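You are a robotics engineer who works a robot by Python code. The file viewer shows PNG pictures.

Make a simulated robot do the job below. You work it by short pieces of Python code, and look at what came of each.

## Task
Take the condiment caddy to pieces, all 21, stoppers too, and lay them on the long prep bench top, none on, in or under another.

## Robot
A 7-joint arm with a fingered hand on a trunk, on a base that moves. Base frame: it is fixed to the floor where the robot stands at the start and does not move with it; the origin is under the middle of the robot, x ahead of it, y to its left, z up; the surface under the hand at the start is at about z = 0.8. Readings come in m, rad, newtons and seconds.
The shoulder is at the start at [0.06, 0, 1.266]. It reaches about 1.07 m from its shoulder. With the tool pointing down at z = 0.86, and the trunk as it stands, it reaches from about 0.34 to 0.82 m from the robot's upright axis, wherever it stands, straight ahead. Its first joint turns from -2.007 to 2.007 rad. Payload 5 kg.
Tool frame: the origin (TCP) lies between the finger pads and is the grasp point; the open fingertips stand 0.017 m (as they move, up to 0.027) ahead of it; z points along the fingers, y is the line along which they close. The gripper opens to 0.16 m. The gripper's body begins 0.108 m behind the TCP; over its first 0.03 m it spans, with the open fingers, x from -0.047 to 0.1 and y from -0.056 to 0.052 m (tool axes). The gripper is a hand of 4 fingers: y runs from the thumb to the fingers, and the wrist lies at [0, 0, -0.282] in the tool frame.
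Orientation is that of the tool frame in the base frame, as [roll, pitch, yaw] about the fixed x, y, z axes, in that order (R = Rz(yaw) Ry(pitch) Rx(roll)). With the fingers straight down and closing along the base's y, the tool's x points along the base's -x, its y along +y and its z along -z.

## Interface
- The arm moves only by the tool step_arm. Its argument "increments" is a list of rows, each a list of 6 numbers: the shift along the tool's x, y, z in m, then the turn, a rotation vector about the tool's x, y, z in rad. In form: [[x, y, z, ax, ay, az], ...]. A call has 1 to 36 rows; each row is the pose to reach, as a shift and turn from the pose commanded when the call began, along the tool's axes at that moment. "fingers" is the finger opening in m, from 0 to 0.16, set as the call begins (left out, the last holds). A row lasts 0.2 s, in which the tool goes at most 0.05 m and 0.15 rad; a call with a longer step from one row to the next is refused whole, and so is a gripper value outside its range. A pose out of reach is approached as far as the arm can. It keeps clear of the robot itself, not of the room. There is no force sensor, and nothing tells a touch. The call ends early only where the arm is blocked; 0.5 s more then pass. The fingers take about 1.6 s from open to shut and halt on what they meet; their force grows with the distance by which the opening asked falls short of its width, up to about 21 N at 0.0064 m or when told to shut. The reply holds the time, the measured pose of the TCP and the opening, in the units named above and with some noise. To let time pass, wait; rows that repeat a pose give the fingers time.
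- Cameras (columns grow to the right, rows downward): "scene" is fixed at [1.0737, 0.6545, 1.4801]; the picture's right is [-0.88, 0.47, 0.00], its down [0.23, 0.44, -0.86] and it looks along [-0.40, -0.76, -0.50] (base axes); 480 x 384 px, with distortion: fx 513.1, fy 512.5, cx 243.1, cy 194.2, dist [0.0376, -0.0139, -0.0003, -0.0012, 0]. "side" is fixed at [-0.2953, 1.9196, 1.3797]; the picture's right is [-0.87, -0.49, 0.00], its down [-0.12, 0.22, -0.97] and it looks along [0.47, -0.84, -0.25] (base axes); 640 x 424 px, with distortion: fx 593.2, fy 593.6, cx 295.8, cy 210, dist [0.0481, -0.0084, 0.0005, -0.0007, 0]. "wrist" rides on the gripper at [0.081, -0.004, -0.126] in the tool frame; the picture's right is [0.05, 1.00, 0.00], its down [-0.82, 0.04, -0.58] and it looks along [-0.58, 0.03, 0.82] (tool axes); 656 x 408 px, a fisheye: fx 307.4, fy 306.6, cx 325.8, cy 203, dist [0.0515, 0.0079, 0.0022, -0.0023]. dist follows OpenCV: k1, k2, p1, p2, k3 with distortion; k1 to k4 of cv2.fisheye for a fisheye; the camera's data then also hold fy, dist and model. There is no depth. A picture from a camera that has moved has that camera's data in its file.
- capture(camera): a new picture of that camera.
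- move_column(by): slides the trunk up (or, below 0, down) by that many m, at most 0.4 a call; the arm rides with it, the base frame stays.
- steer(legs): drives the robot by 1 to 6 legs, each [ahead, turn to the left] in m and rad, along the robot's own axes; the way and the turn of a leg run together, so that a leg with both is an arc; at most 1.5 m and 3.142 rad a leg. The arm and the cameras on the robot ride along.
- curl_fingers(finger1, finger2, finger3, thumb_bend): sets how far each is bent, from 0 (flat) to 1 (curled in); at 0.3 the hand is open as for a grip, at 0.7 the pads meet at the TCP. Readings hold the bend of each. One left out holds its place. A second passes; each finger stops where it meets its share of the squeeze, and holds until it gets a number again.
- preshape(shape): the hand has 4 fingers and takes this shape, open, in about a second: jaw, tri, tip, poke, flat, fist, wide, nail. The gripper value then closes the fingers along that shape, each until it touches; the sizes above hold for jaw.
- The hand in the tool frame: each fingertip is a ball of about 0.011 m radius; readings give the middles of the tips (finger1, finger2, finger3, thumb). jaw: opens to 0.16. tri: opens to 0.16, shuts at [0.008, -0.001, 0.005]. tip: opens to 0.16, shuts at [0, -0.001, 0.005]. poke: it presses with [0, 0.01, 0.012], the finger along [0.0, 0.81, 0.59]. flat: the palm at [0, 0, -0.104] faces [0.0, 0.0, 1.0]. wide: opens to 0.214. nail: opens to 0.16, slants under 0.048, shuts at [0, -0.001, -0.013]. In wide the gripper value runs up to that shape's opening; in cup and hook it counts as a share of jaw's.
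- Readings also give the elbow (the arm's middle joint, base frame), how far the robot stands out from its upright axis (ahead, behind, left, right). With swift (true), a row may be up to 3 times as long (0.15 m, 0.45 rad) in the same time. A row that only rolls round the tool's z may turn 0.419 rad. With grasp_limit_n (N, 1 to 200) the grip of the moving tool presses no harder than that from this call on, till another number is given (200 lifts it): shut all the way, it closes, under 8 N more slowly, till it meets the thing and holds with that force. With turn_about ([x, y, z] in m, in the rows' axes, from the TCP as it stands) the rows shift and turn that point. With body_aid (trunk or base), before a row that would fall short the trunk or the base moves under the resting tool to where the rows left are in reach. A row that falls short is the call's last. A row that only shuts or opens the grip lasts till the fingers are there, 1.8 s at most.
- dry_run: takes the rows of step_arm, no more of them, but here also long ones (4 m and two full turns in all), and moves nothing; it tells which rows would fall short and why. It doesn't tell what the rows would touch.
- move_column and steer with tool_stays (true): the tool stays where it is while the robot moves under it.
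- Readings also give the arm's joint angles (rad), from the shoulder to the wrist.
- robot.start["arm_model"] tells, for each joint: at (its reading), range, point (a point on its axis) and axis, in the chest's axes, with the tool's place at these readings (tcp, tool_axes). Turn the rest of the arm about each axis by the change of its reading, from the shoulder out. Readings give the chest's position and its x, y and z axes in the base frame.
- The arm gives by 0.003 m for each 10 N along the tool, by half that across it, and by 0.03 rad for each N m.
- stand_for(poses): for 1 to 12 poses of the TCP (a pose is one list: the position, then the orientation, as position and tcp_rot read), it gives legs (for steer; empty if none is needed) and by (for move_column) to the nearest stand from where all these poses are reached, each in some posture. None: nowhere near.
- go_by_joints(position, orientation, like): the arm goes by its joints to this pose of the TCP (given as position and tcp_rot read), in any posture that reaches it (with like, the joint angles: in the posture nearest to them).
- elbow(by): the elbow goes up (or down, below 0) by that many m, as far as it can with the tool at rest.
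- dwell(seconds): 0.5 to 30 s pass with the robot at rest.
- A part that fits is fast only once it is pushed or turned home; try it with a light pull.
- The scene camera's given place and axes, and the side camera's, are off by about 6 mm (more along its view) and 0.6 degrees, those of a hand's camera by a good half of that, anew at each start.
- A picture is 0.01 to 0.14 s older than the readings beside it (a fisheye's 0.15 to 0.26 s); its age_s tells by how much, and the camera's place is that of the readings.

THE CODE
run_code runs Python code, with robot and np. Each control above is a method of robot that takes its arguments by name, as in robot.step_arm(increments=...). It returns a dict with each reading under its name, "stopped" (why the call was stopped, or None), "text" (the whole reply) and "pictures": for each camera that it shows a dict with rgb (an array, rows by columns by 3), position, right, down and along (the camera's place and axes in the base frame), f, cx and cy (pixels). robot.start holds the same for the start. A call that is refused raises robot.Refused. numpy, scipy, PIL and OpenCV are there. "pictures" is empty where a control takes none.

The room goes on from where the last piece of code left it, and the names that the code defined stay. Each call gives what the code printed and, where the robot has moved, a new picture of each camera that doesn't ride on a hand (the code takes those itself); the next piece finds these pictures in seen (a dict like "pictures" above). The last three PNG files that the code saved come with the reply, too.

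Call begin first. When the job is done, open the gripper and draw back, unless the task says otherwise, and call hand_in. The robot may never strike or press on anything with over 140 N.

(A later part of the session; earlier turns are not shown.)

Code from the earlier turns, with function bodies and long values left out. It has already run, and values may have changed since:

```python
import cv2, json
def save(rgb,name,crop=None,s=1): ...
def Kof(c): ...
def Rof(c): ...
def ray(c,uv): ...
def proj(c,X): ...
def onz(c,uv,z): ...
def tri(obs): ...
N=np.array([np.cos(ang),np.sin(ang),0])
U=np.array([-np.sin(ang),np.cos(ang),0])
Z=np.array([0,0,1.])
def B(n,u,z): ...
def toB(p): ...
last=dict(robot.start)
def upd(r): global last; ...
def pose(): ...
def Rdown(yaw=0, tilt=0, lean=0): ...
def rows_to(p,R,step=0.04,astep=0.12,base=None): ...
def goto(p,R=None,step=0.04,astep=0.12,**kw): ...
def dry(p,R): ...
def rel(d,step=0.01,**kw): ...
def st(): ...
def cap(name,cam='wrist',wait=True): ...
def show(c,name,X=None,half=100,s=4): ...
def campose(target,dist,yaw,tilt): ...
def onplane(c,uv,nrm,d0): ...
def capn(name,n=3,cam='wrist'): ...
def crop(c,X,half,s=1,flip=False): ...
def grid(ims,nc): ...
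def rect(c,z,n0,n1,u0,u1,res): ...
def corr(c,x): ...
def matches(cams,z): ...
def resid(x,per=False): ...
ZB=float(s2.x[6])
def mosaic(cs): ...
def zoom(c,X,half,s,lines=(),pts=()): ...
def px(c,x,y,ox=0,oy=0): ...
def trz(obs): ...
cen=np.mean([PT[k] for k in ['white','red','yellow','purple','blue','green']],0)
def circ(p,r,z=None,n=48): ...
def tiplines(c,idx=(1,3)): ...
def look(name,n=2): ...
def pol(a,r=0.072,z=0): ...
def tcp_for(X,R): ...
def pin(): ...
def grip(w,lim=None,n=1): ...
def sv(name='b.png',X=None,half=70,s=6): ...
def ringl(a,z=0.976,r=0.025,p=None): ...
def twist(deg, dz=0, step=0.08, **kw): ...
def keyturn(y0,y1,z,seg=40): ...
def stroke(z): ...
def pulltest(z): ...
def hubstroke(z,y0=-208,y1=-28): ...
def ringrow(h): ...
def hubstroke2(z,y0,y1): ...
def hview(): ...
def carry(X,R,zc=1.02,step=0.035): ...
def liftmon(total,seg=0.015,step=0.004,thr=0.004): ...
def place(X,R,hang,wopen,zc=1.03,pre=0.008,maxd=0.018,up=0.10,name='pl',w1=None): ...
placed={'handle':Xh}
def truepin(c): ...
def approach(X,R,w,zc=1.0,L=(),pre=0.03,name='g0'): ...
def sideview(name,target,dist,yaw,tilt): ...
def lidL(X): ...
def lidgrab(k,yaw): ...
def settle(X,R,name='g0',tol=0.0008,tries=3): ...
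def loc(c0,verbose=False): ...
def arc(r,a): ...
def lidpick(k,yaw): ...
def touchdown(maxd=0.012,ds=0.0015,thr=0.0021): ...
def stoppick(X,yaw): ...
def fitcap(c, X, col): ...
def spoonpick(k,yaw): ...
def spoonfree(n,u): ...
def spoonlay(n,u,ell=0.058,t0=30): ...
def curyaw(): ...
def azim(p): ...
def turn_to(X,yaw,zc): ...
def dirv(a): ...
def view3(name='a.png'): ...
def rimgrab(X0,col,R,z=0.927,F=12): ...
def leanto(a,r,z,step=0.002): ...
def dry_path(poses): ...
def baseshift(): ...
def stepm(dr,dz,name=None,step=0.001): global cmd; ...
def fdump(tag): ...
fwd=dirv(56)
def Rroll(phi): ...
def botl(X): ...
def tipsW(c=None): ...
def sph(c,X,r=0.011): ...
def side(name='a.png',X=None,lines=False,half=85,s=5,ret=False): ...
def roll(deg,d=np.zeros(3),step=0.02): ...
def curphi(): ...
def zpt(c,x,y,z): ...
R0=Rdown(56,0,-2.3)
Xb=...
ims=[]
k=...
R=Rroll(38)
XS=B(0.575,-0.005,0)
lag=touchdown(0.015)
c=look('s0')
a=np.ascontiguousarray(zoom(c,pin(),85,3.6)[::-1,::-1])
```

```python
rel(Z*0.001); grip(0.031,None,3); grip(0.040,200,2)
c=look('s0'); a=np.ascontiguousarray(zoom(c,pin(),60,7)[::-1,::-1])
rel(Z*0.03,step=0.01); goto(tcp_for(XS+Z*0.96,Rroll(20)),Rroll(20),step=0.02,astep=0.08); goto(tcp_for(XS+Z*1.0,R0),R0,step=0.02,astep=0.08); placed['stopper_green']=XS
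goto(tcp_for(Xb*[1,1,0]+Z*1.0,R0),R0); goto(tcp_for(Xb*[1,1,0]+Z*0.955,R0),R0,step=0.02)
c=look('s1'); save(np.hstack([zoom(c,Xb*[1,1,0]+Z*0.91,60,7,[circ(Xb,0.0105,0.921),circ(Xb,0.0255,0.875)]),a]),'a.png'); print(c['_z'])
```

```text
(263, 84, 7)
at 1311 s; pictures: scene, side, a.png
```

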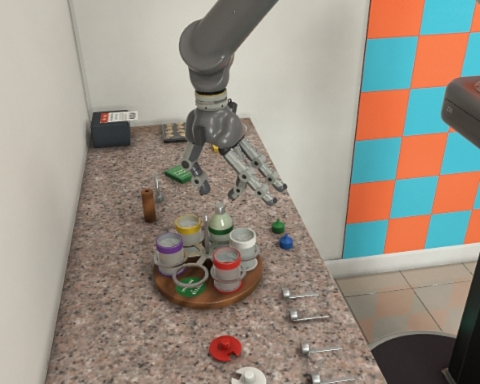

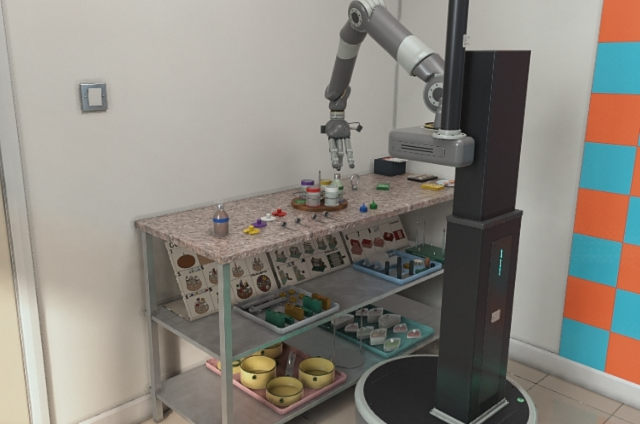

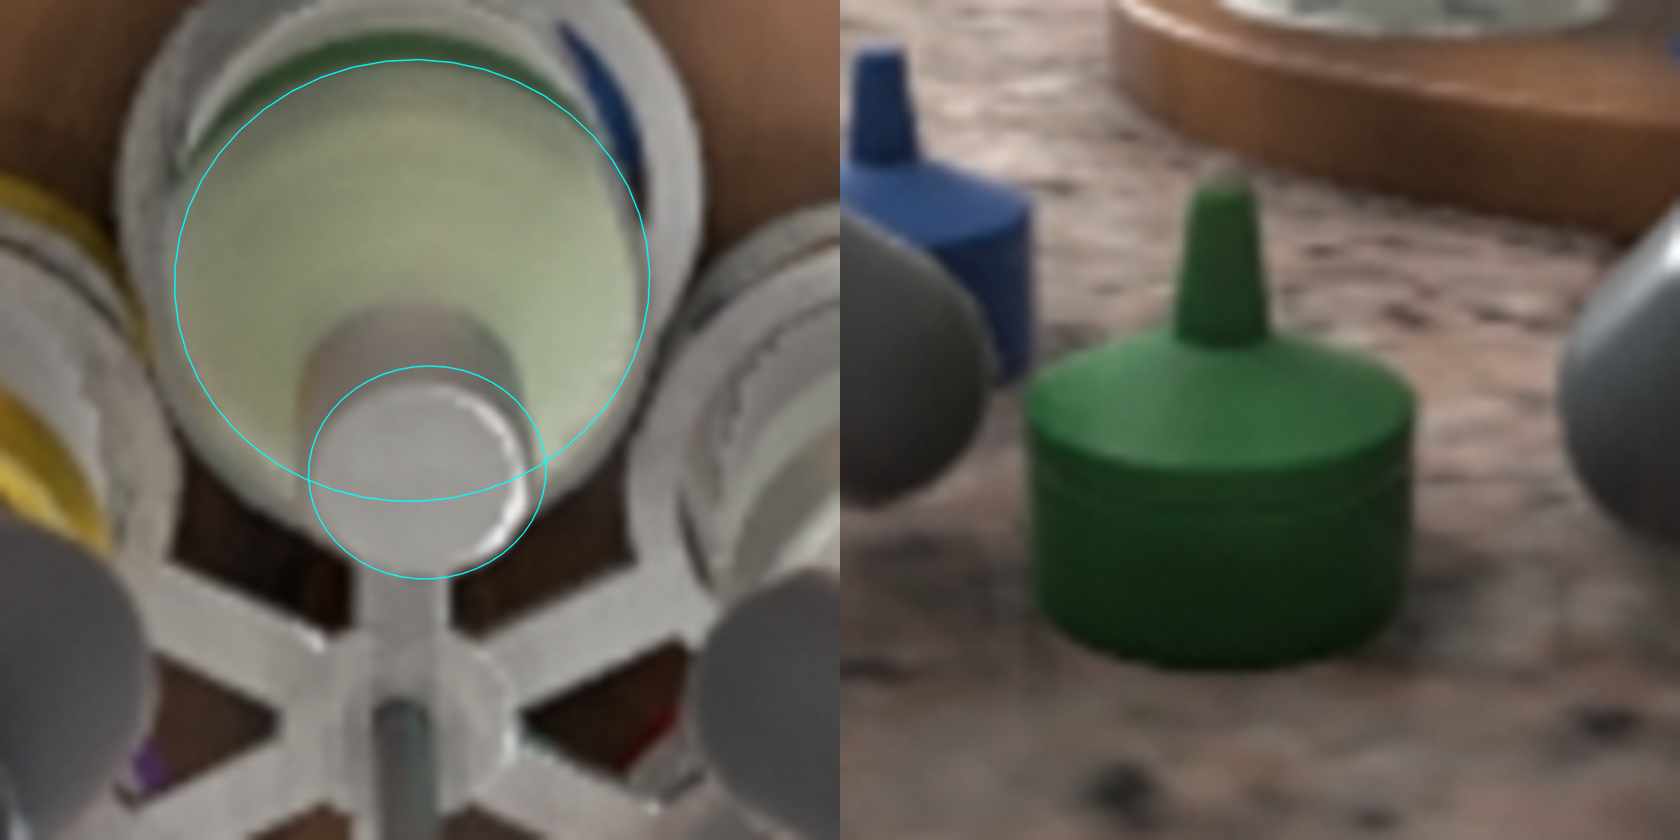

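```python
Xn=np.array(zpt(c,420,479,0.921)).reshape(3); print(toB(Xn))
X=Xn*[1,1,0]+Z*0.9155
goto(tcp_for(X+Z*0.014,R0),R0,step=0.015); c=settle(X+Z*0.014,R0,tries=1); rel(X-truepin(c),step=0.005); c=settle(X,R0,tries=3,tol=0.0012)
a=zoom(c,pin(),90,3.3); grip(0.0,10,5); print(last['gripper_width'],last['fingertips'])
ok=liftmon(0.045); c=look('s0'); save(np.hstack([a,zoom(c,pin(),90,3.3)]),'a.png'); sv('b.png',X=cen+Z*0.89)
```

```text
[0.714  0.0586 0.921 ]
settled err mm [-0.8298 -1.393   2.1081]
settled err mm [ 0.6046 -0.5078 -1.9225]
0.0176 [[0.0302, 0.0993, 0.0017], [0.0, 0.0183, 0.0069], [-0.0295, 0.0968, 0.0032], [0.0003, -0.0204, 0.004]]
[(0.9, 0.0175), (0.5, 0.0175), (0.3, 0.0175)]
at 1322 s; pictures: scene, side, a.png, b.png
```

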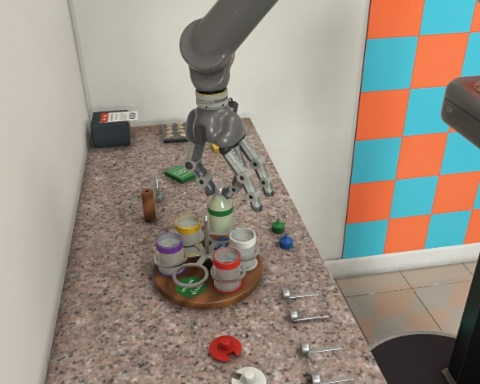

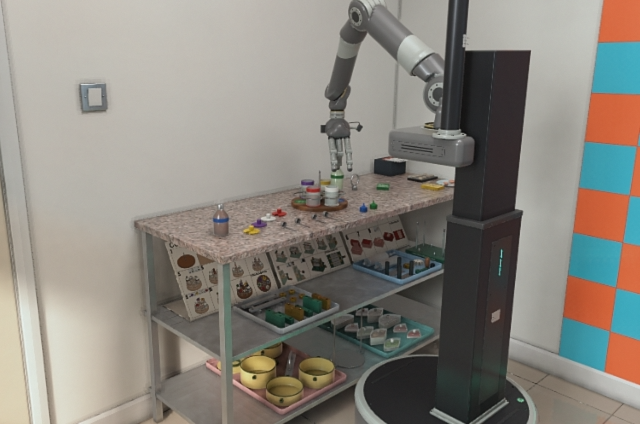

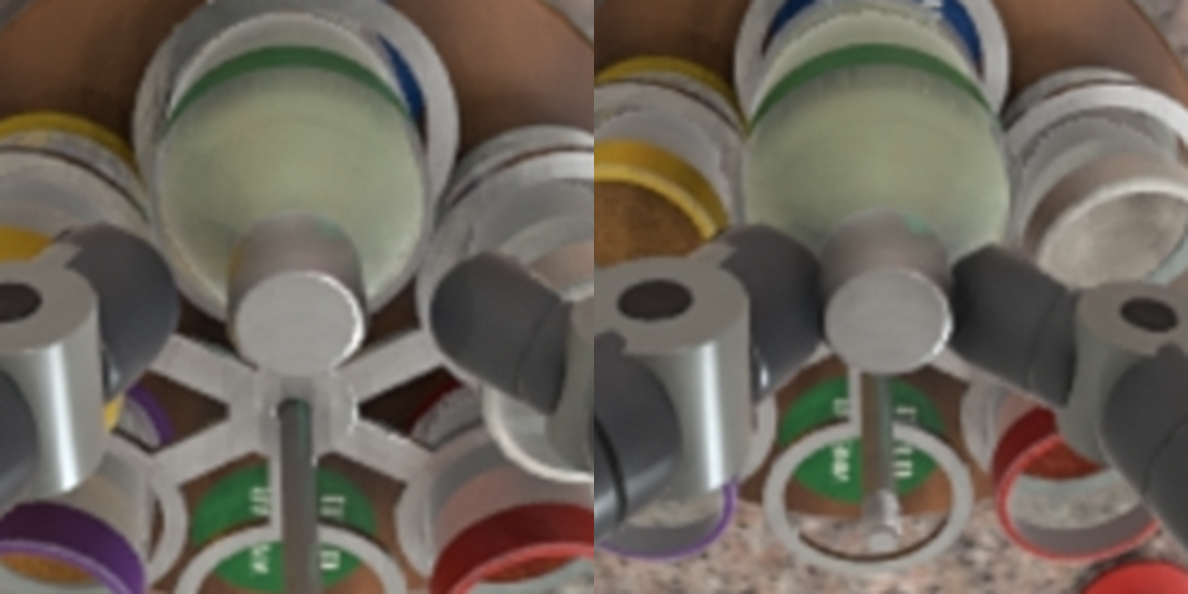

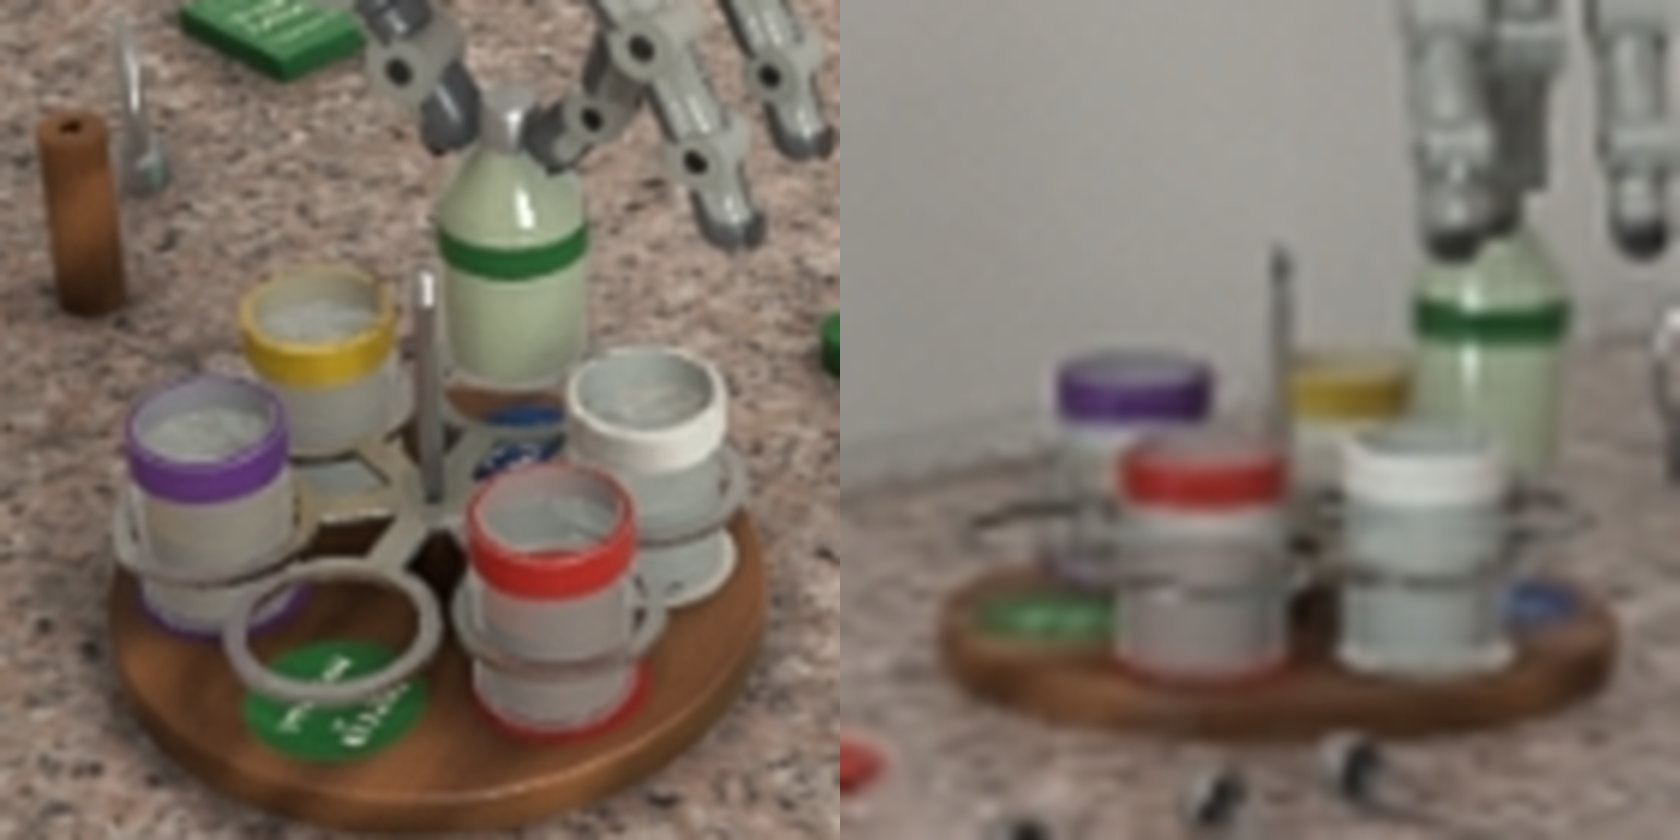

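```python
X=arc(0.76,34); R=Rdown(105,0,-2.3)
print(dry(tcp_for(X+Z*1.06,R),R)[:30]); print(dry(tcp_for(X+Z*0.895,R),R)[:30])
Rr=pose()[1]; goto(tcp_for(pin()*[1,1,0]+Z*1.06,Rr),Rr,step=0.02)
goto(tcp_for(X+Z*1.06,R),R,step=0.025); print(last['gripper_width']); st()
ok=place(X,R,0.095,0.042,zc=1.05,up=0.07); print(ok)
if ok: placed['bottle_green']=X
```

```text
every row is in reach
fingerti
every row is in reach
fingerti
0.0175
t 1328.5 B [0.738  0.5752 1.0642] w 0.0175 bend [0.27, 0.66, 0.27, 0.65] q [-0.766, 0.974, -0.258, 0.988, -2.478, -1.473, 0.695]
lag mm [0.0, 0.6, -0.6, -0.8, -0.1, -0.1, -0.2, 0.7, 1.7, 2.7] pinch z 0.0923
True
at 1341 s; pictures: scene, side, a.png
```

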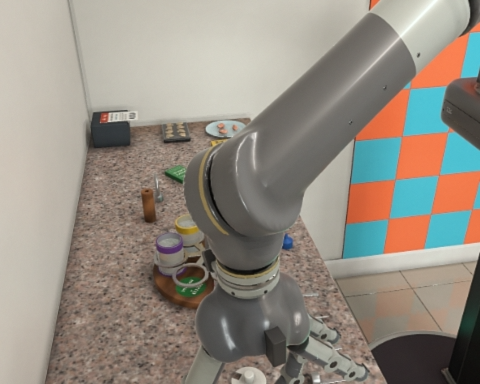

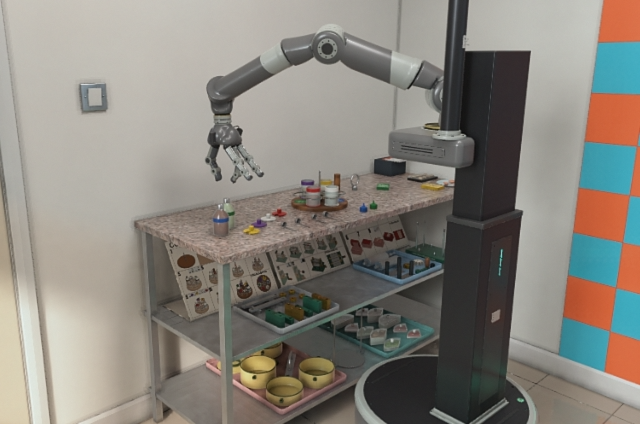

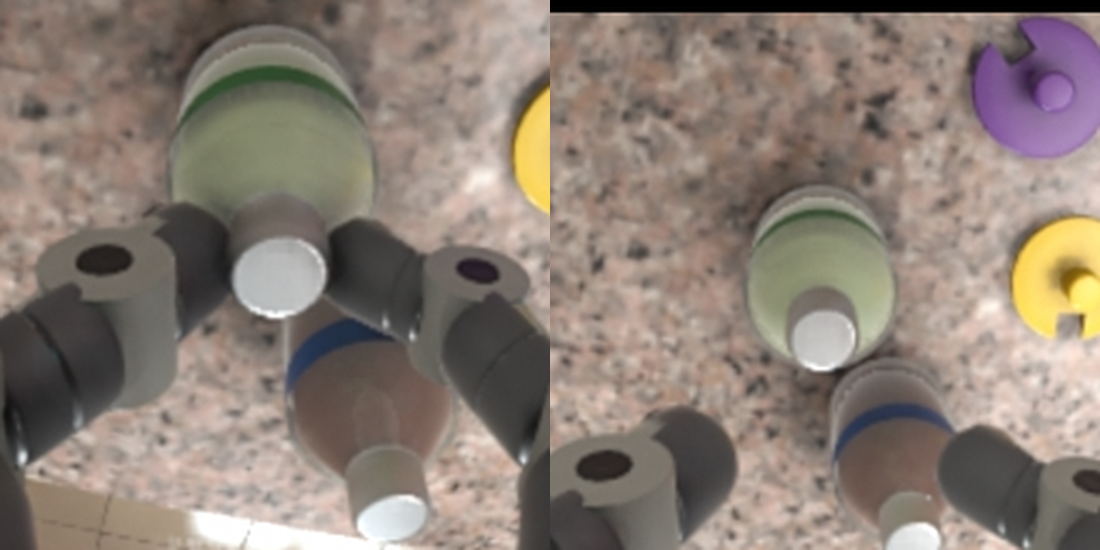

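```python
R0=Rdown(56,0,-2.3)
carry(cen+fwd*0.02,R0,1.03); grip(0.11,200,3)
c=look('s1'); JA={'red':116,'white':176,'purple':-4,'yellow':-64}
def fitrim(c,X,rng=0.006):
    im=cv2.GaussianBlur(c['rgb'].astype(np.float32),(0,0),0.6)
    from scipy.ndimage import map_coordinates
    def samp(P):
        uv=proj(c,P); return np.stack([map_coordinates(im[...,k],[uv[:,1],uv[:,0]],order=1) for k in range(3)],1)
    best=None
    for dn in np.arange(-rng,rng+1e-6,0.0005):
        for du in np.arange(-rng,rng+1e-6,0.0005):
            Y=X+N*dn+U*du; m=samp(circ(Y,0.0247,0.888)); med=np.median(m,0)
            dm=np.linalg.norm(m-med,axis=1)
            sc=(np.minimum(np.linalg.norm(samp(circ(Y,0.0275,0.888))-med,axis=1),60)+np.minimum(np.linalg.norm(samp(circ(Y,0.022,0.888))-med,axis=1),60)-2*np.minimum(dm,60)).mean()
            if best is None or sc>best[0]: best=(sc,Y)
    return best[1]
JX={k:fitrim(c,pol(a,0.072,0.0)) for k,a in JA.items()}
for k in JX: print(k,toB(JX[k]),toB(JX[k]-pol(JA[k],0.072,0))*1000)
save(zoom(c,cen+Z*0.87,150,3.6,[circ(JX[k],0.026,0.888) for k in JX]),'a.png')
```

```text
red [0.7195 0.1819 0.    ] [ 1.  -1.5  0. ]
white [0.6782 0.1242 0.    ] [0.  0.5 0. ]
purple [0.8229 0.1132 0.    ] [ 1.  -0.5  0. ]
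yellow [0.7816 0.054  0.    ] [0. 0. 0.]
at 1348 s; pictures: scene, side, a.png
```

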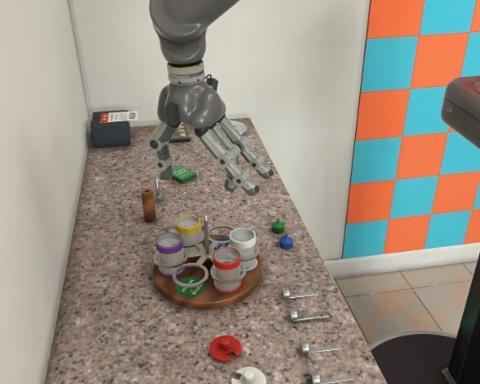

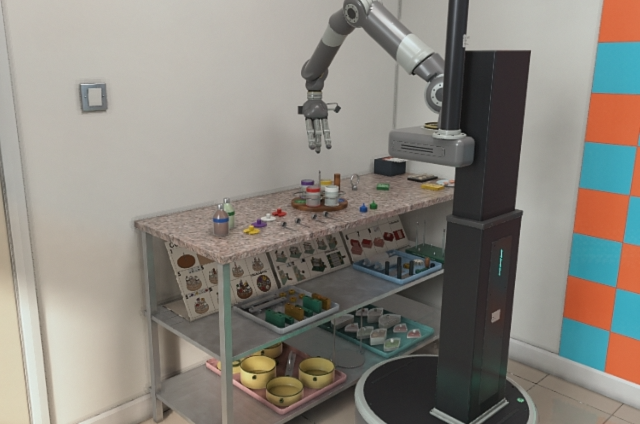

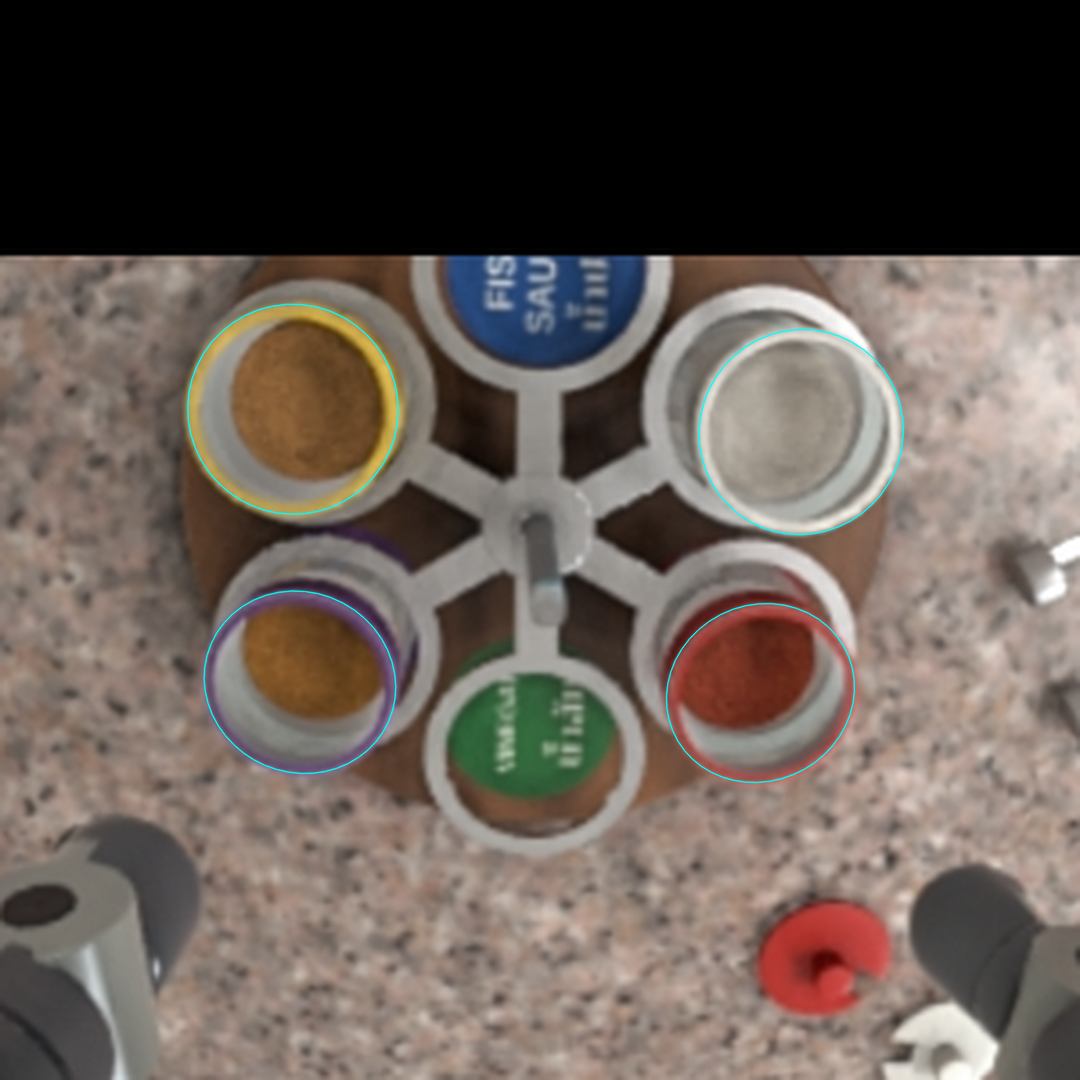

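```python
def pickjar(k,yaw,z=0.881):
    R=Rdown(yaw,0,-1.5); X=JX[k]*[1,1,0]+Z*z
    carry(X,R,1.0); grip(0.068,200,2); goto(tcp_for(X+Z*0.03,R),R,step=0.025)
    c=look('s1'); Y=fitrim(c,JX[k],0.004); print('refit mm',toB(Y-JX[k])*1000); X=Y*[1,1,0]+Z*z
    rel(X+Z*0.008-truepin(c),step=0.008); c=settle(X,R,tries=3,tol=0.0016)
    a=zoom(c,pin()-Z*0.01,125,2.4,[circ(Y,0.026,0.888)])
    grip(0.0,10,5); w=last['gripper_width']; print('w',w)
    ok=0.040<w<0.055 and liftmon(0.045)
    c=look('s0'); b=zoom(c,pin()-Z*0.01,125,2.4); s_=capn('scene',2,'scene')
    save(np.hstack([a,b,crop(s_,cen+Z*0.88,75,4)]),'b.png')
    return ok and last['gripper_width']>0.040
def putjar(k,a,hang=0.064):
    X=arc(0.76,a); R=Rdown(90+a,0,-1.5)
    Rr=pose()[1]; goto(tcp_for(pin()*[1,1,0]+Z*1.025,Rr),Rr,step=0.02)
    goto(tcp_for(X+Z*1.025,R),R,step=0.022,astep=0.09); print('w',last['gripper_width'])
    ok=place(X,R,hang,0.068,zc=1.015,up=0.09); print(ok)
    if ok: placed['jar_'+k]=X
    return ok
print(pickjar('red',56))
```

```text
refit mm [0.  0.5 0. ]
settled err mm [ 0.6712  0.7559 -0.8482]
w 0.0477
[(-1.3, 0.0477), (-0.4, 0.0477), (-1.2, 0.0477)]
True
at 1361 s; pictures: scene, side, b.png
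```

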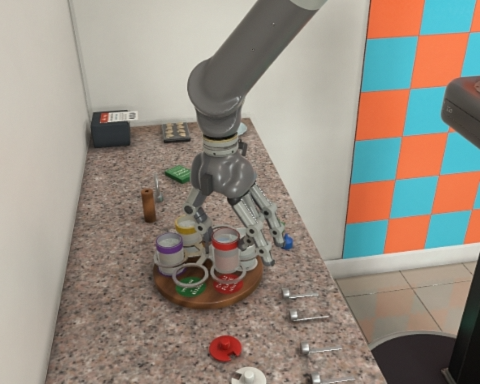

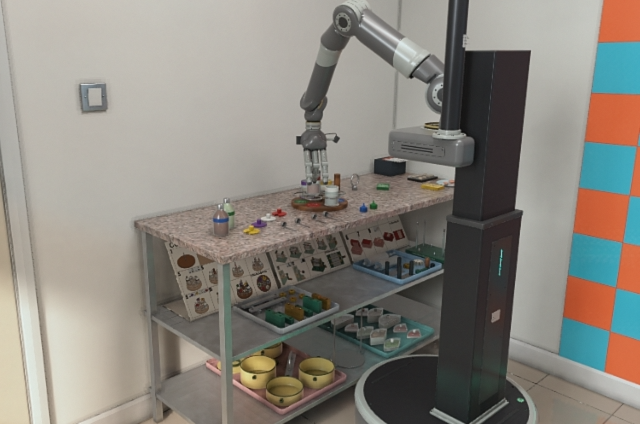

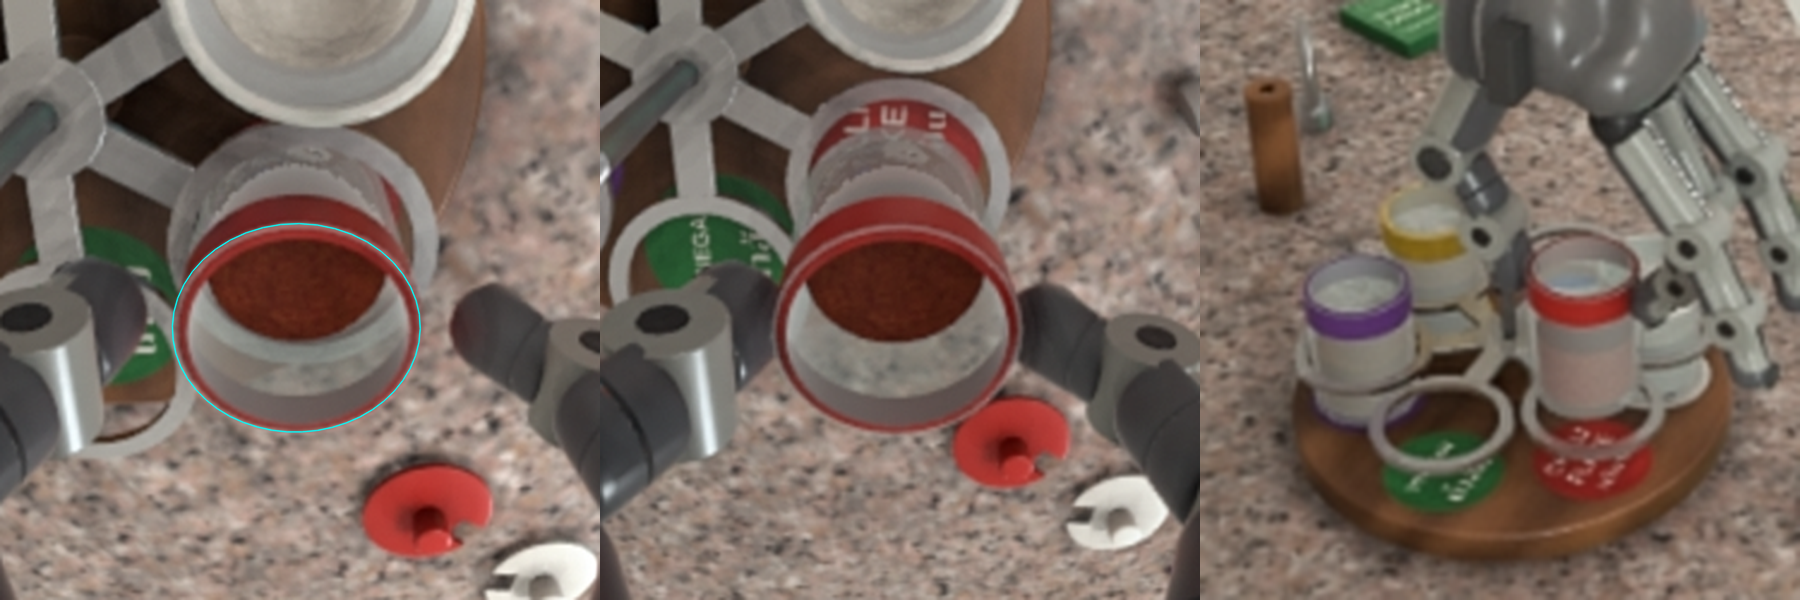

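```python
if putjar('red',28.2): print(pickjar('white',56))
```

```text
miss [ 0.002  -0.0027  0.0008] 0.004
w 0.0477
lag mm [0.0, -0.2, -1.1, 0.3, -0.3, -1.2, 1.8, 0.3, 0.6, -0.3, 1.2, 2.4] pinch z 0.0593
True
refit mm [-0.  -0.5  0. ]
settled err mm [0.5099 0.1177 0.7562]
w 0.0486
[(-0.6, 0.0486), (0.6, 0.0486), (0.1, 0.0486)]
True
at 1394 s; pictures: scene, side, a.png, b.png
```

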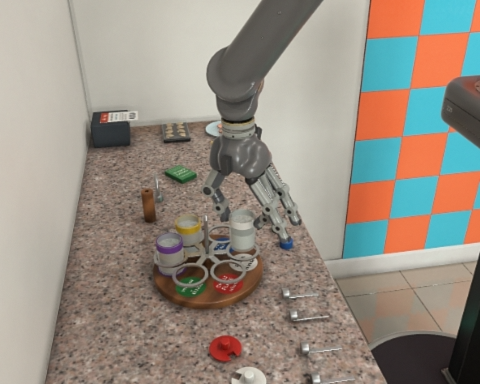

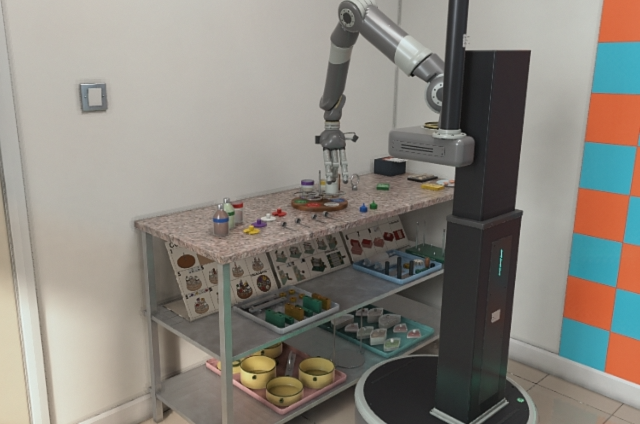

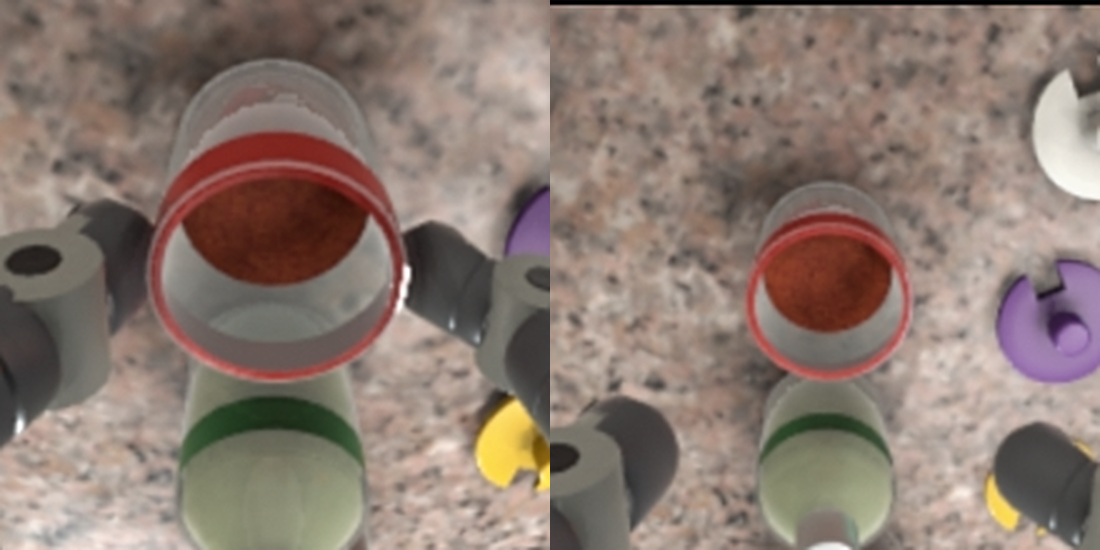

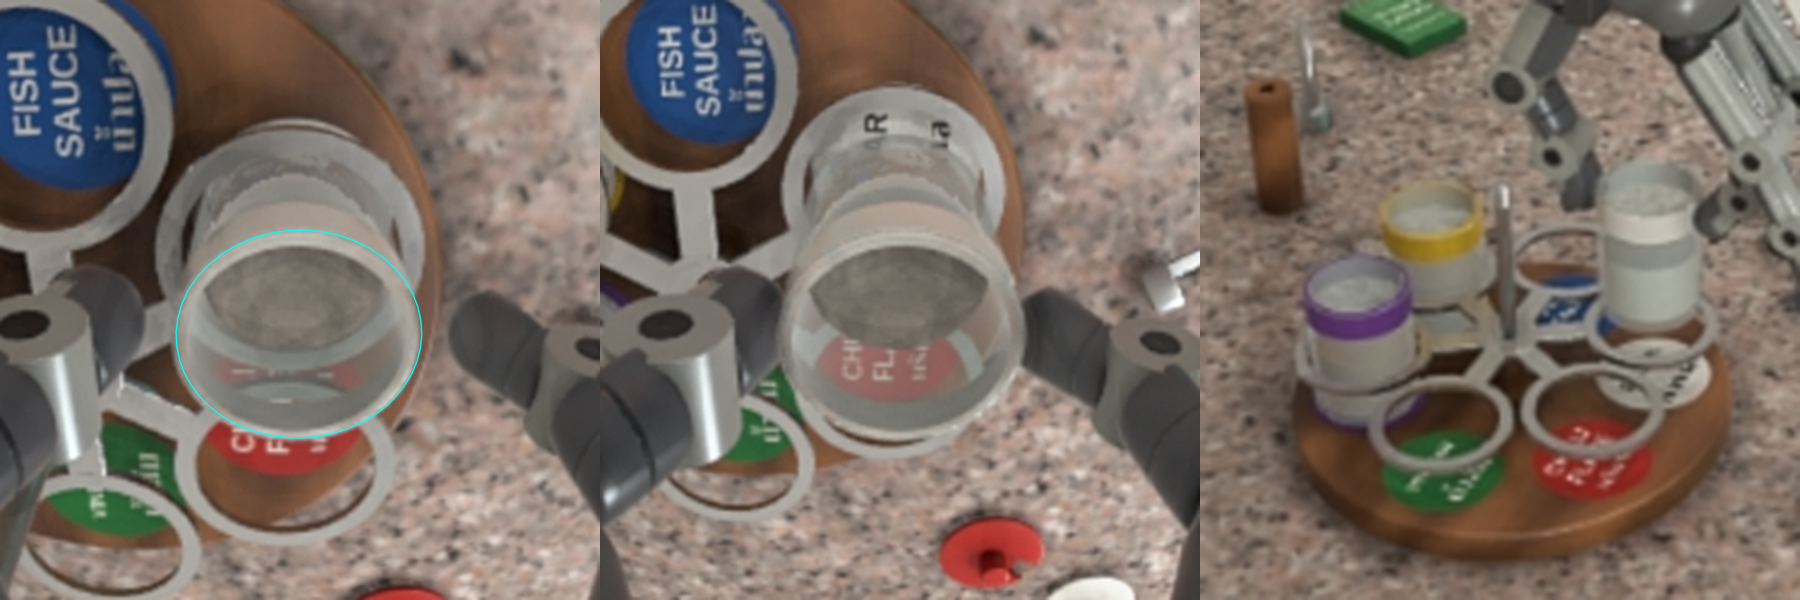

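```python
if putjar('white',22.5,hang=0.062): print(pickjar('purple',26))
```

```text
w 0.0486
lag mm [0.0, -0.7, -0.8, 0.0, -0.4, -0.4, -0.8, 0.9, 2.1] pinch z 0.0609
True
refit mm [ 1. -0.  0.]
settled err mm [-0.4895  2.007   2.697 ]
w 0.0474
[(2.3, 0.0476), (1.4, 0.0476), (1.9, 0.0476)]
True
at 1429 s; pictures: scene, side, a.png, b.png
```

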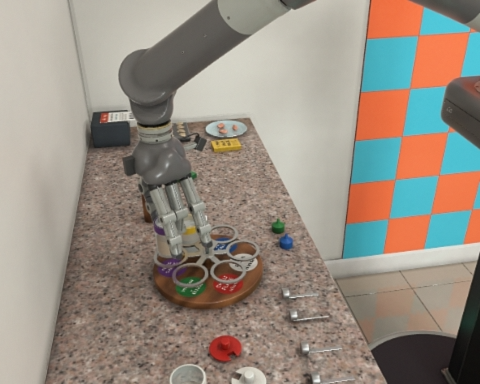

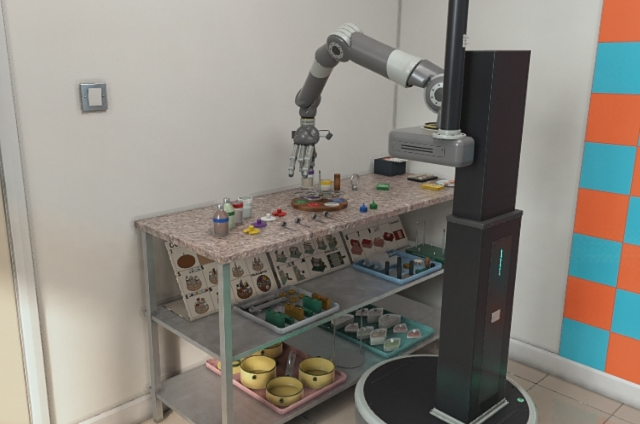

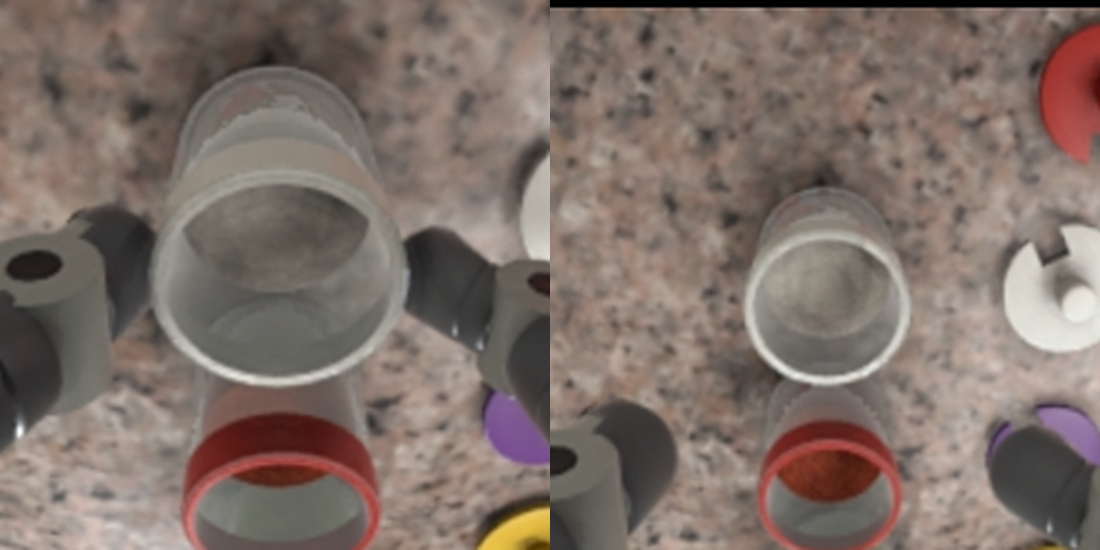

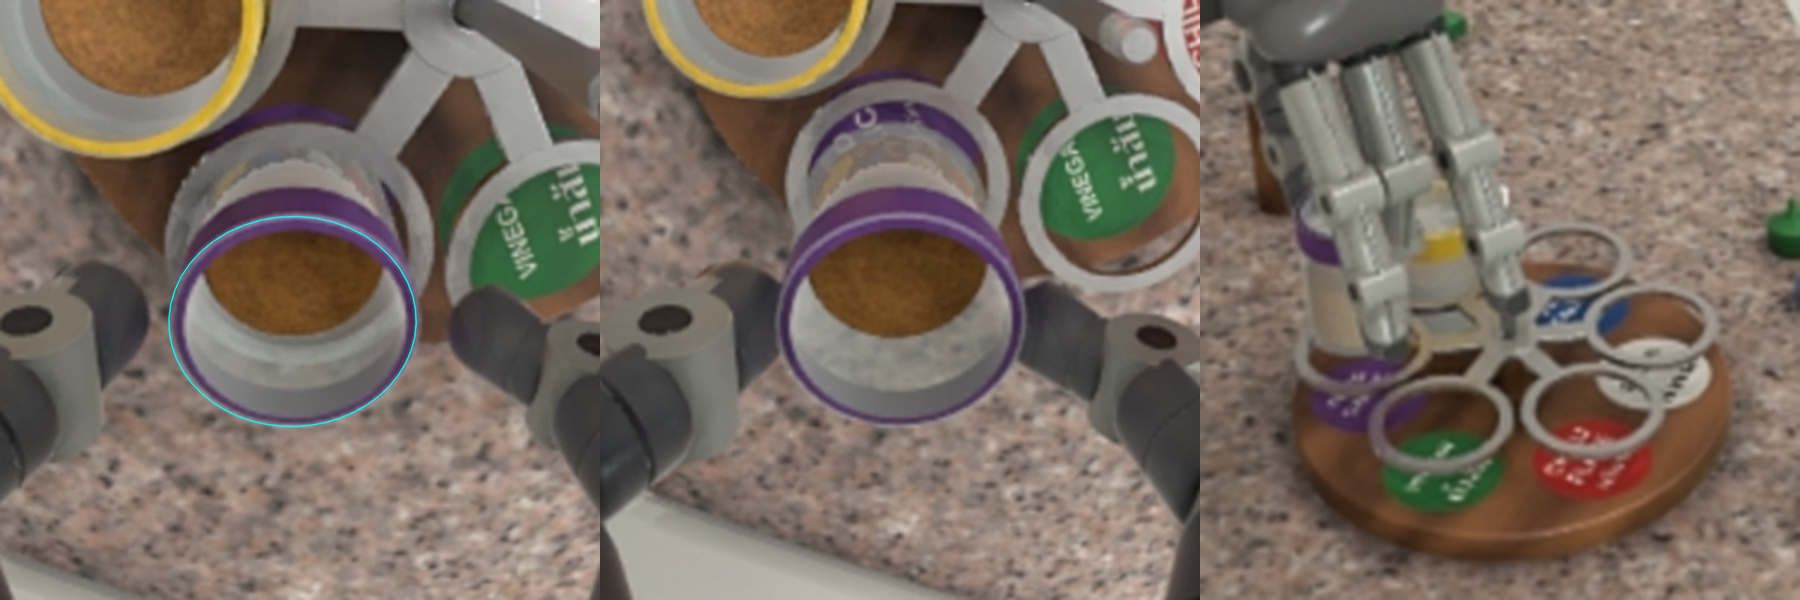

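```python
if putjar('purple',16.8,hang=0.064): print(pickjar('yellow',86))
```

```text
w 0.0476
lag mm [0.0, 1.1, 0.2, 2.0, 0.6, 1.8, 1.0, 0.7, 1.8, 3.5] pinch z 0.0605
True
refit mm [ 0.5 -0.5  0. ]
settled err mm [-1.2503  0.599   2.6799]
w 0.0481
[(0.6, 0.0481), (0.1, 0.0481), (-0.8, 0.0481)]
True
at 1462 s; pictures: scene, side, a.png, b.png
```

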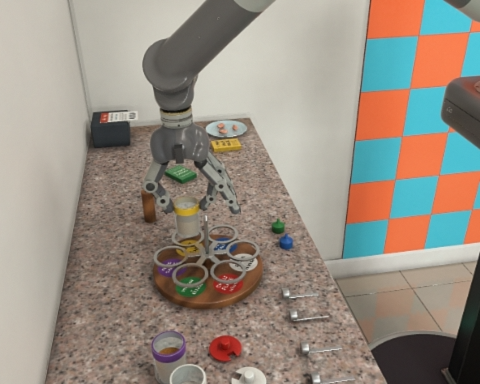

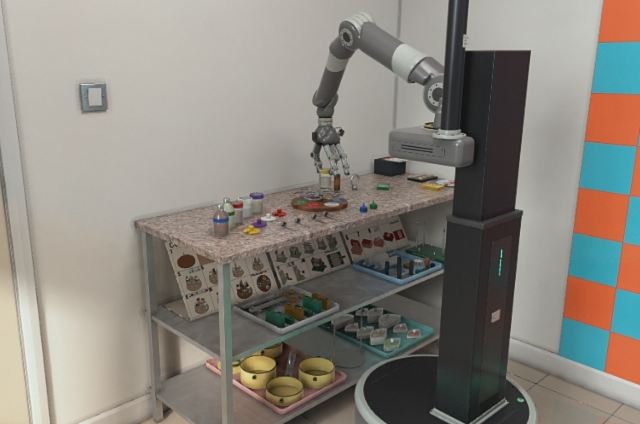

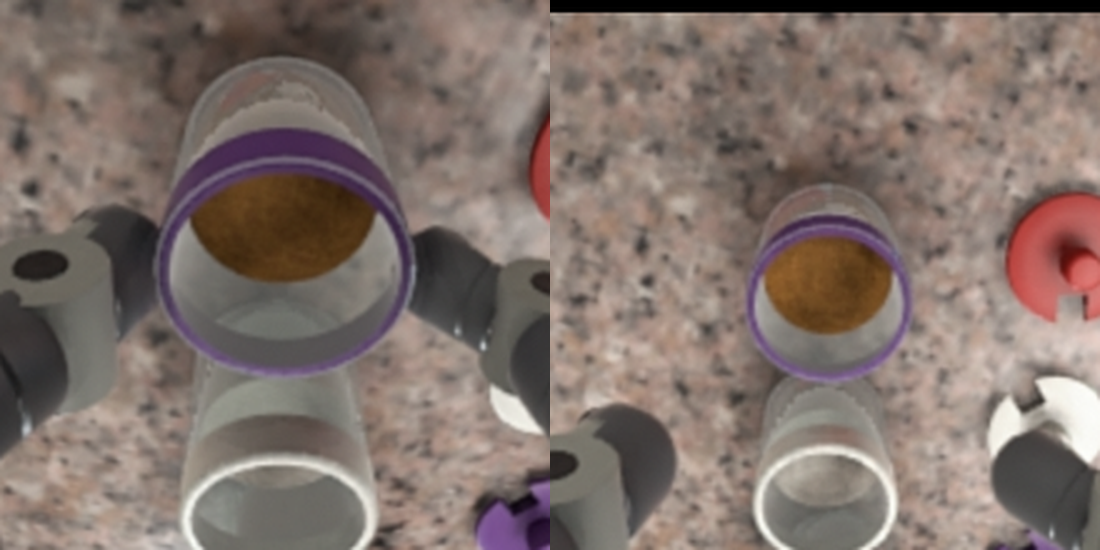

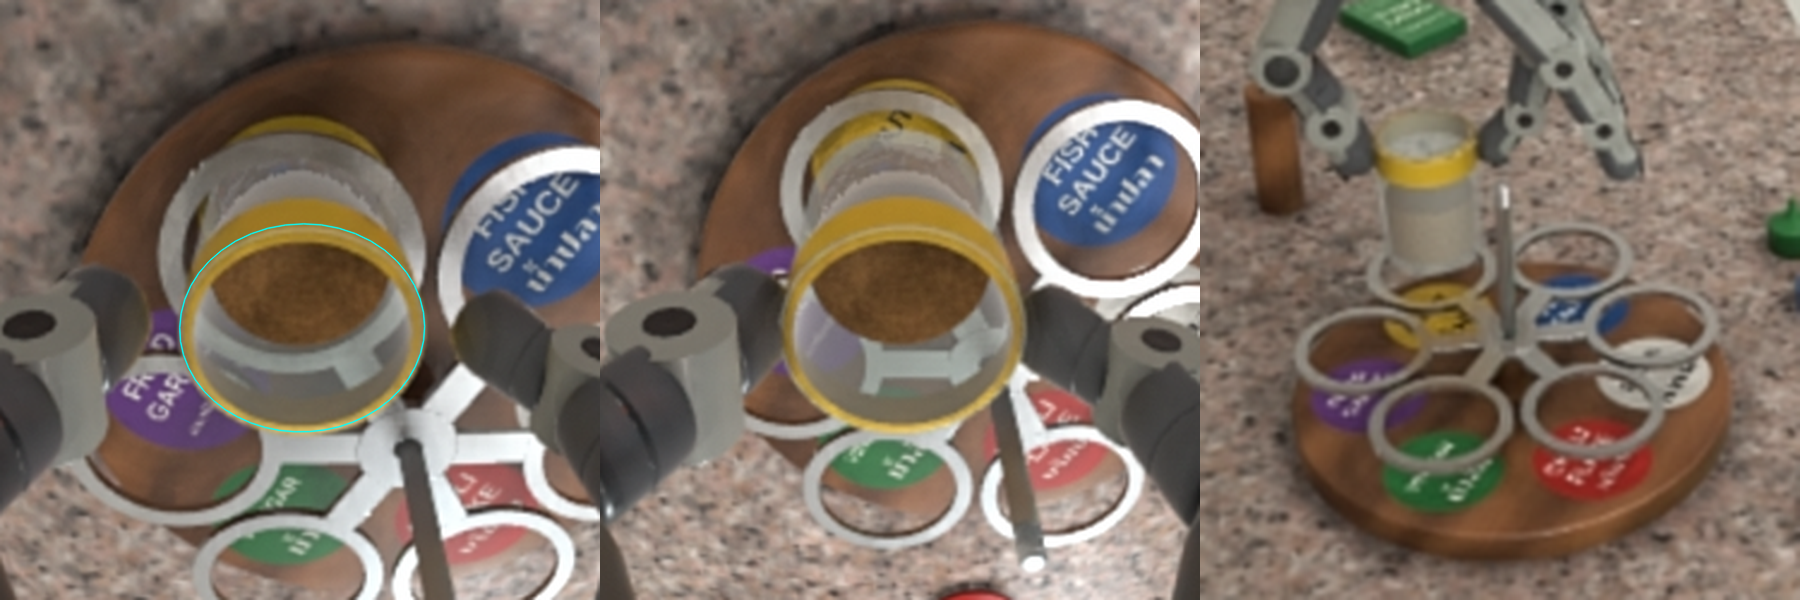

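```python
if putjar('yellow',11.1,hang=0.065):
    R=Rdown(87,0,-1.0); carry(cen,R,1.02); grip(0.10,200,3); goto(tcp_for(cen+Z*0.965,R),R,step=0.02)
    c=look('s1'); print(last['fingertips'])
    save(zoom(c,cen+Z*0.85,170,3,[circ(pol(a-1.3,0.072,0),0.0275,0.850) for a in (176,116,56,-4,-64,-124)]+[circ(cen,0.004,0.850),circ(cen,0.004,0.938)]),'b.png'); sv('c.png',X=cen+Z*0.86)
```

```text
miss [ 0.0026 -0.0008  0.0015] 0.008
w 0.0481
lag mm [0.0, -0.1, 1.0, 1.1, 0.1, 0.5, 0.7, 0.3, 0.1, 1.3, 3.9] pinch z 0.0611
True
[[0.0305, 0.1241, -0.0147], [-0.0005, 0.0597, 0.0057], [-0.0308, 0.1253, -0.0153], [0.0, -0.0615, 0.0037]]
at 1485 s; pictures: scene, side, a.png, b.png, c.png
```

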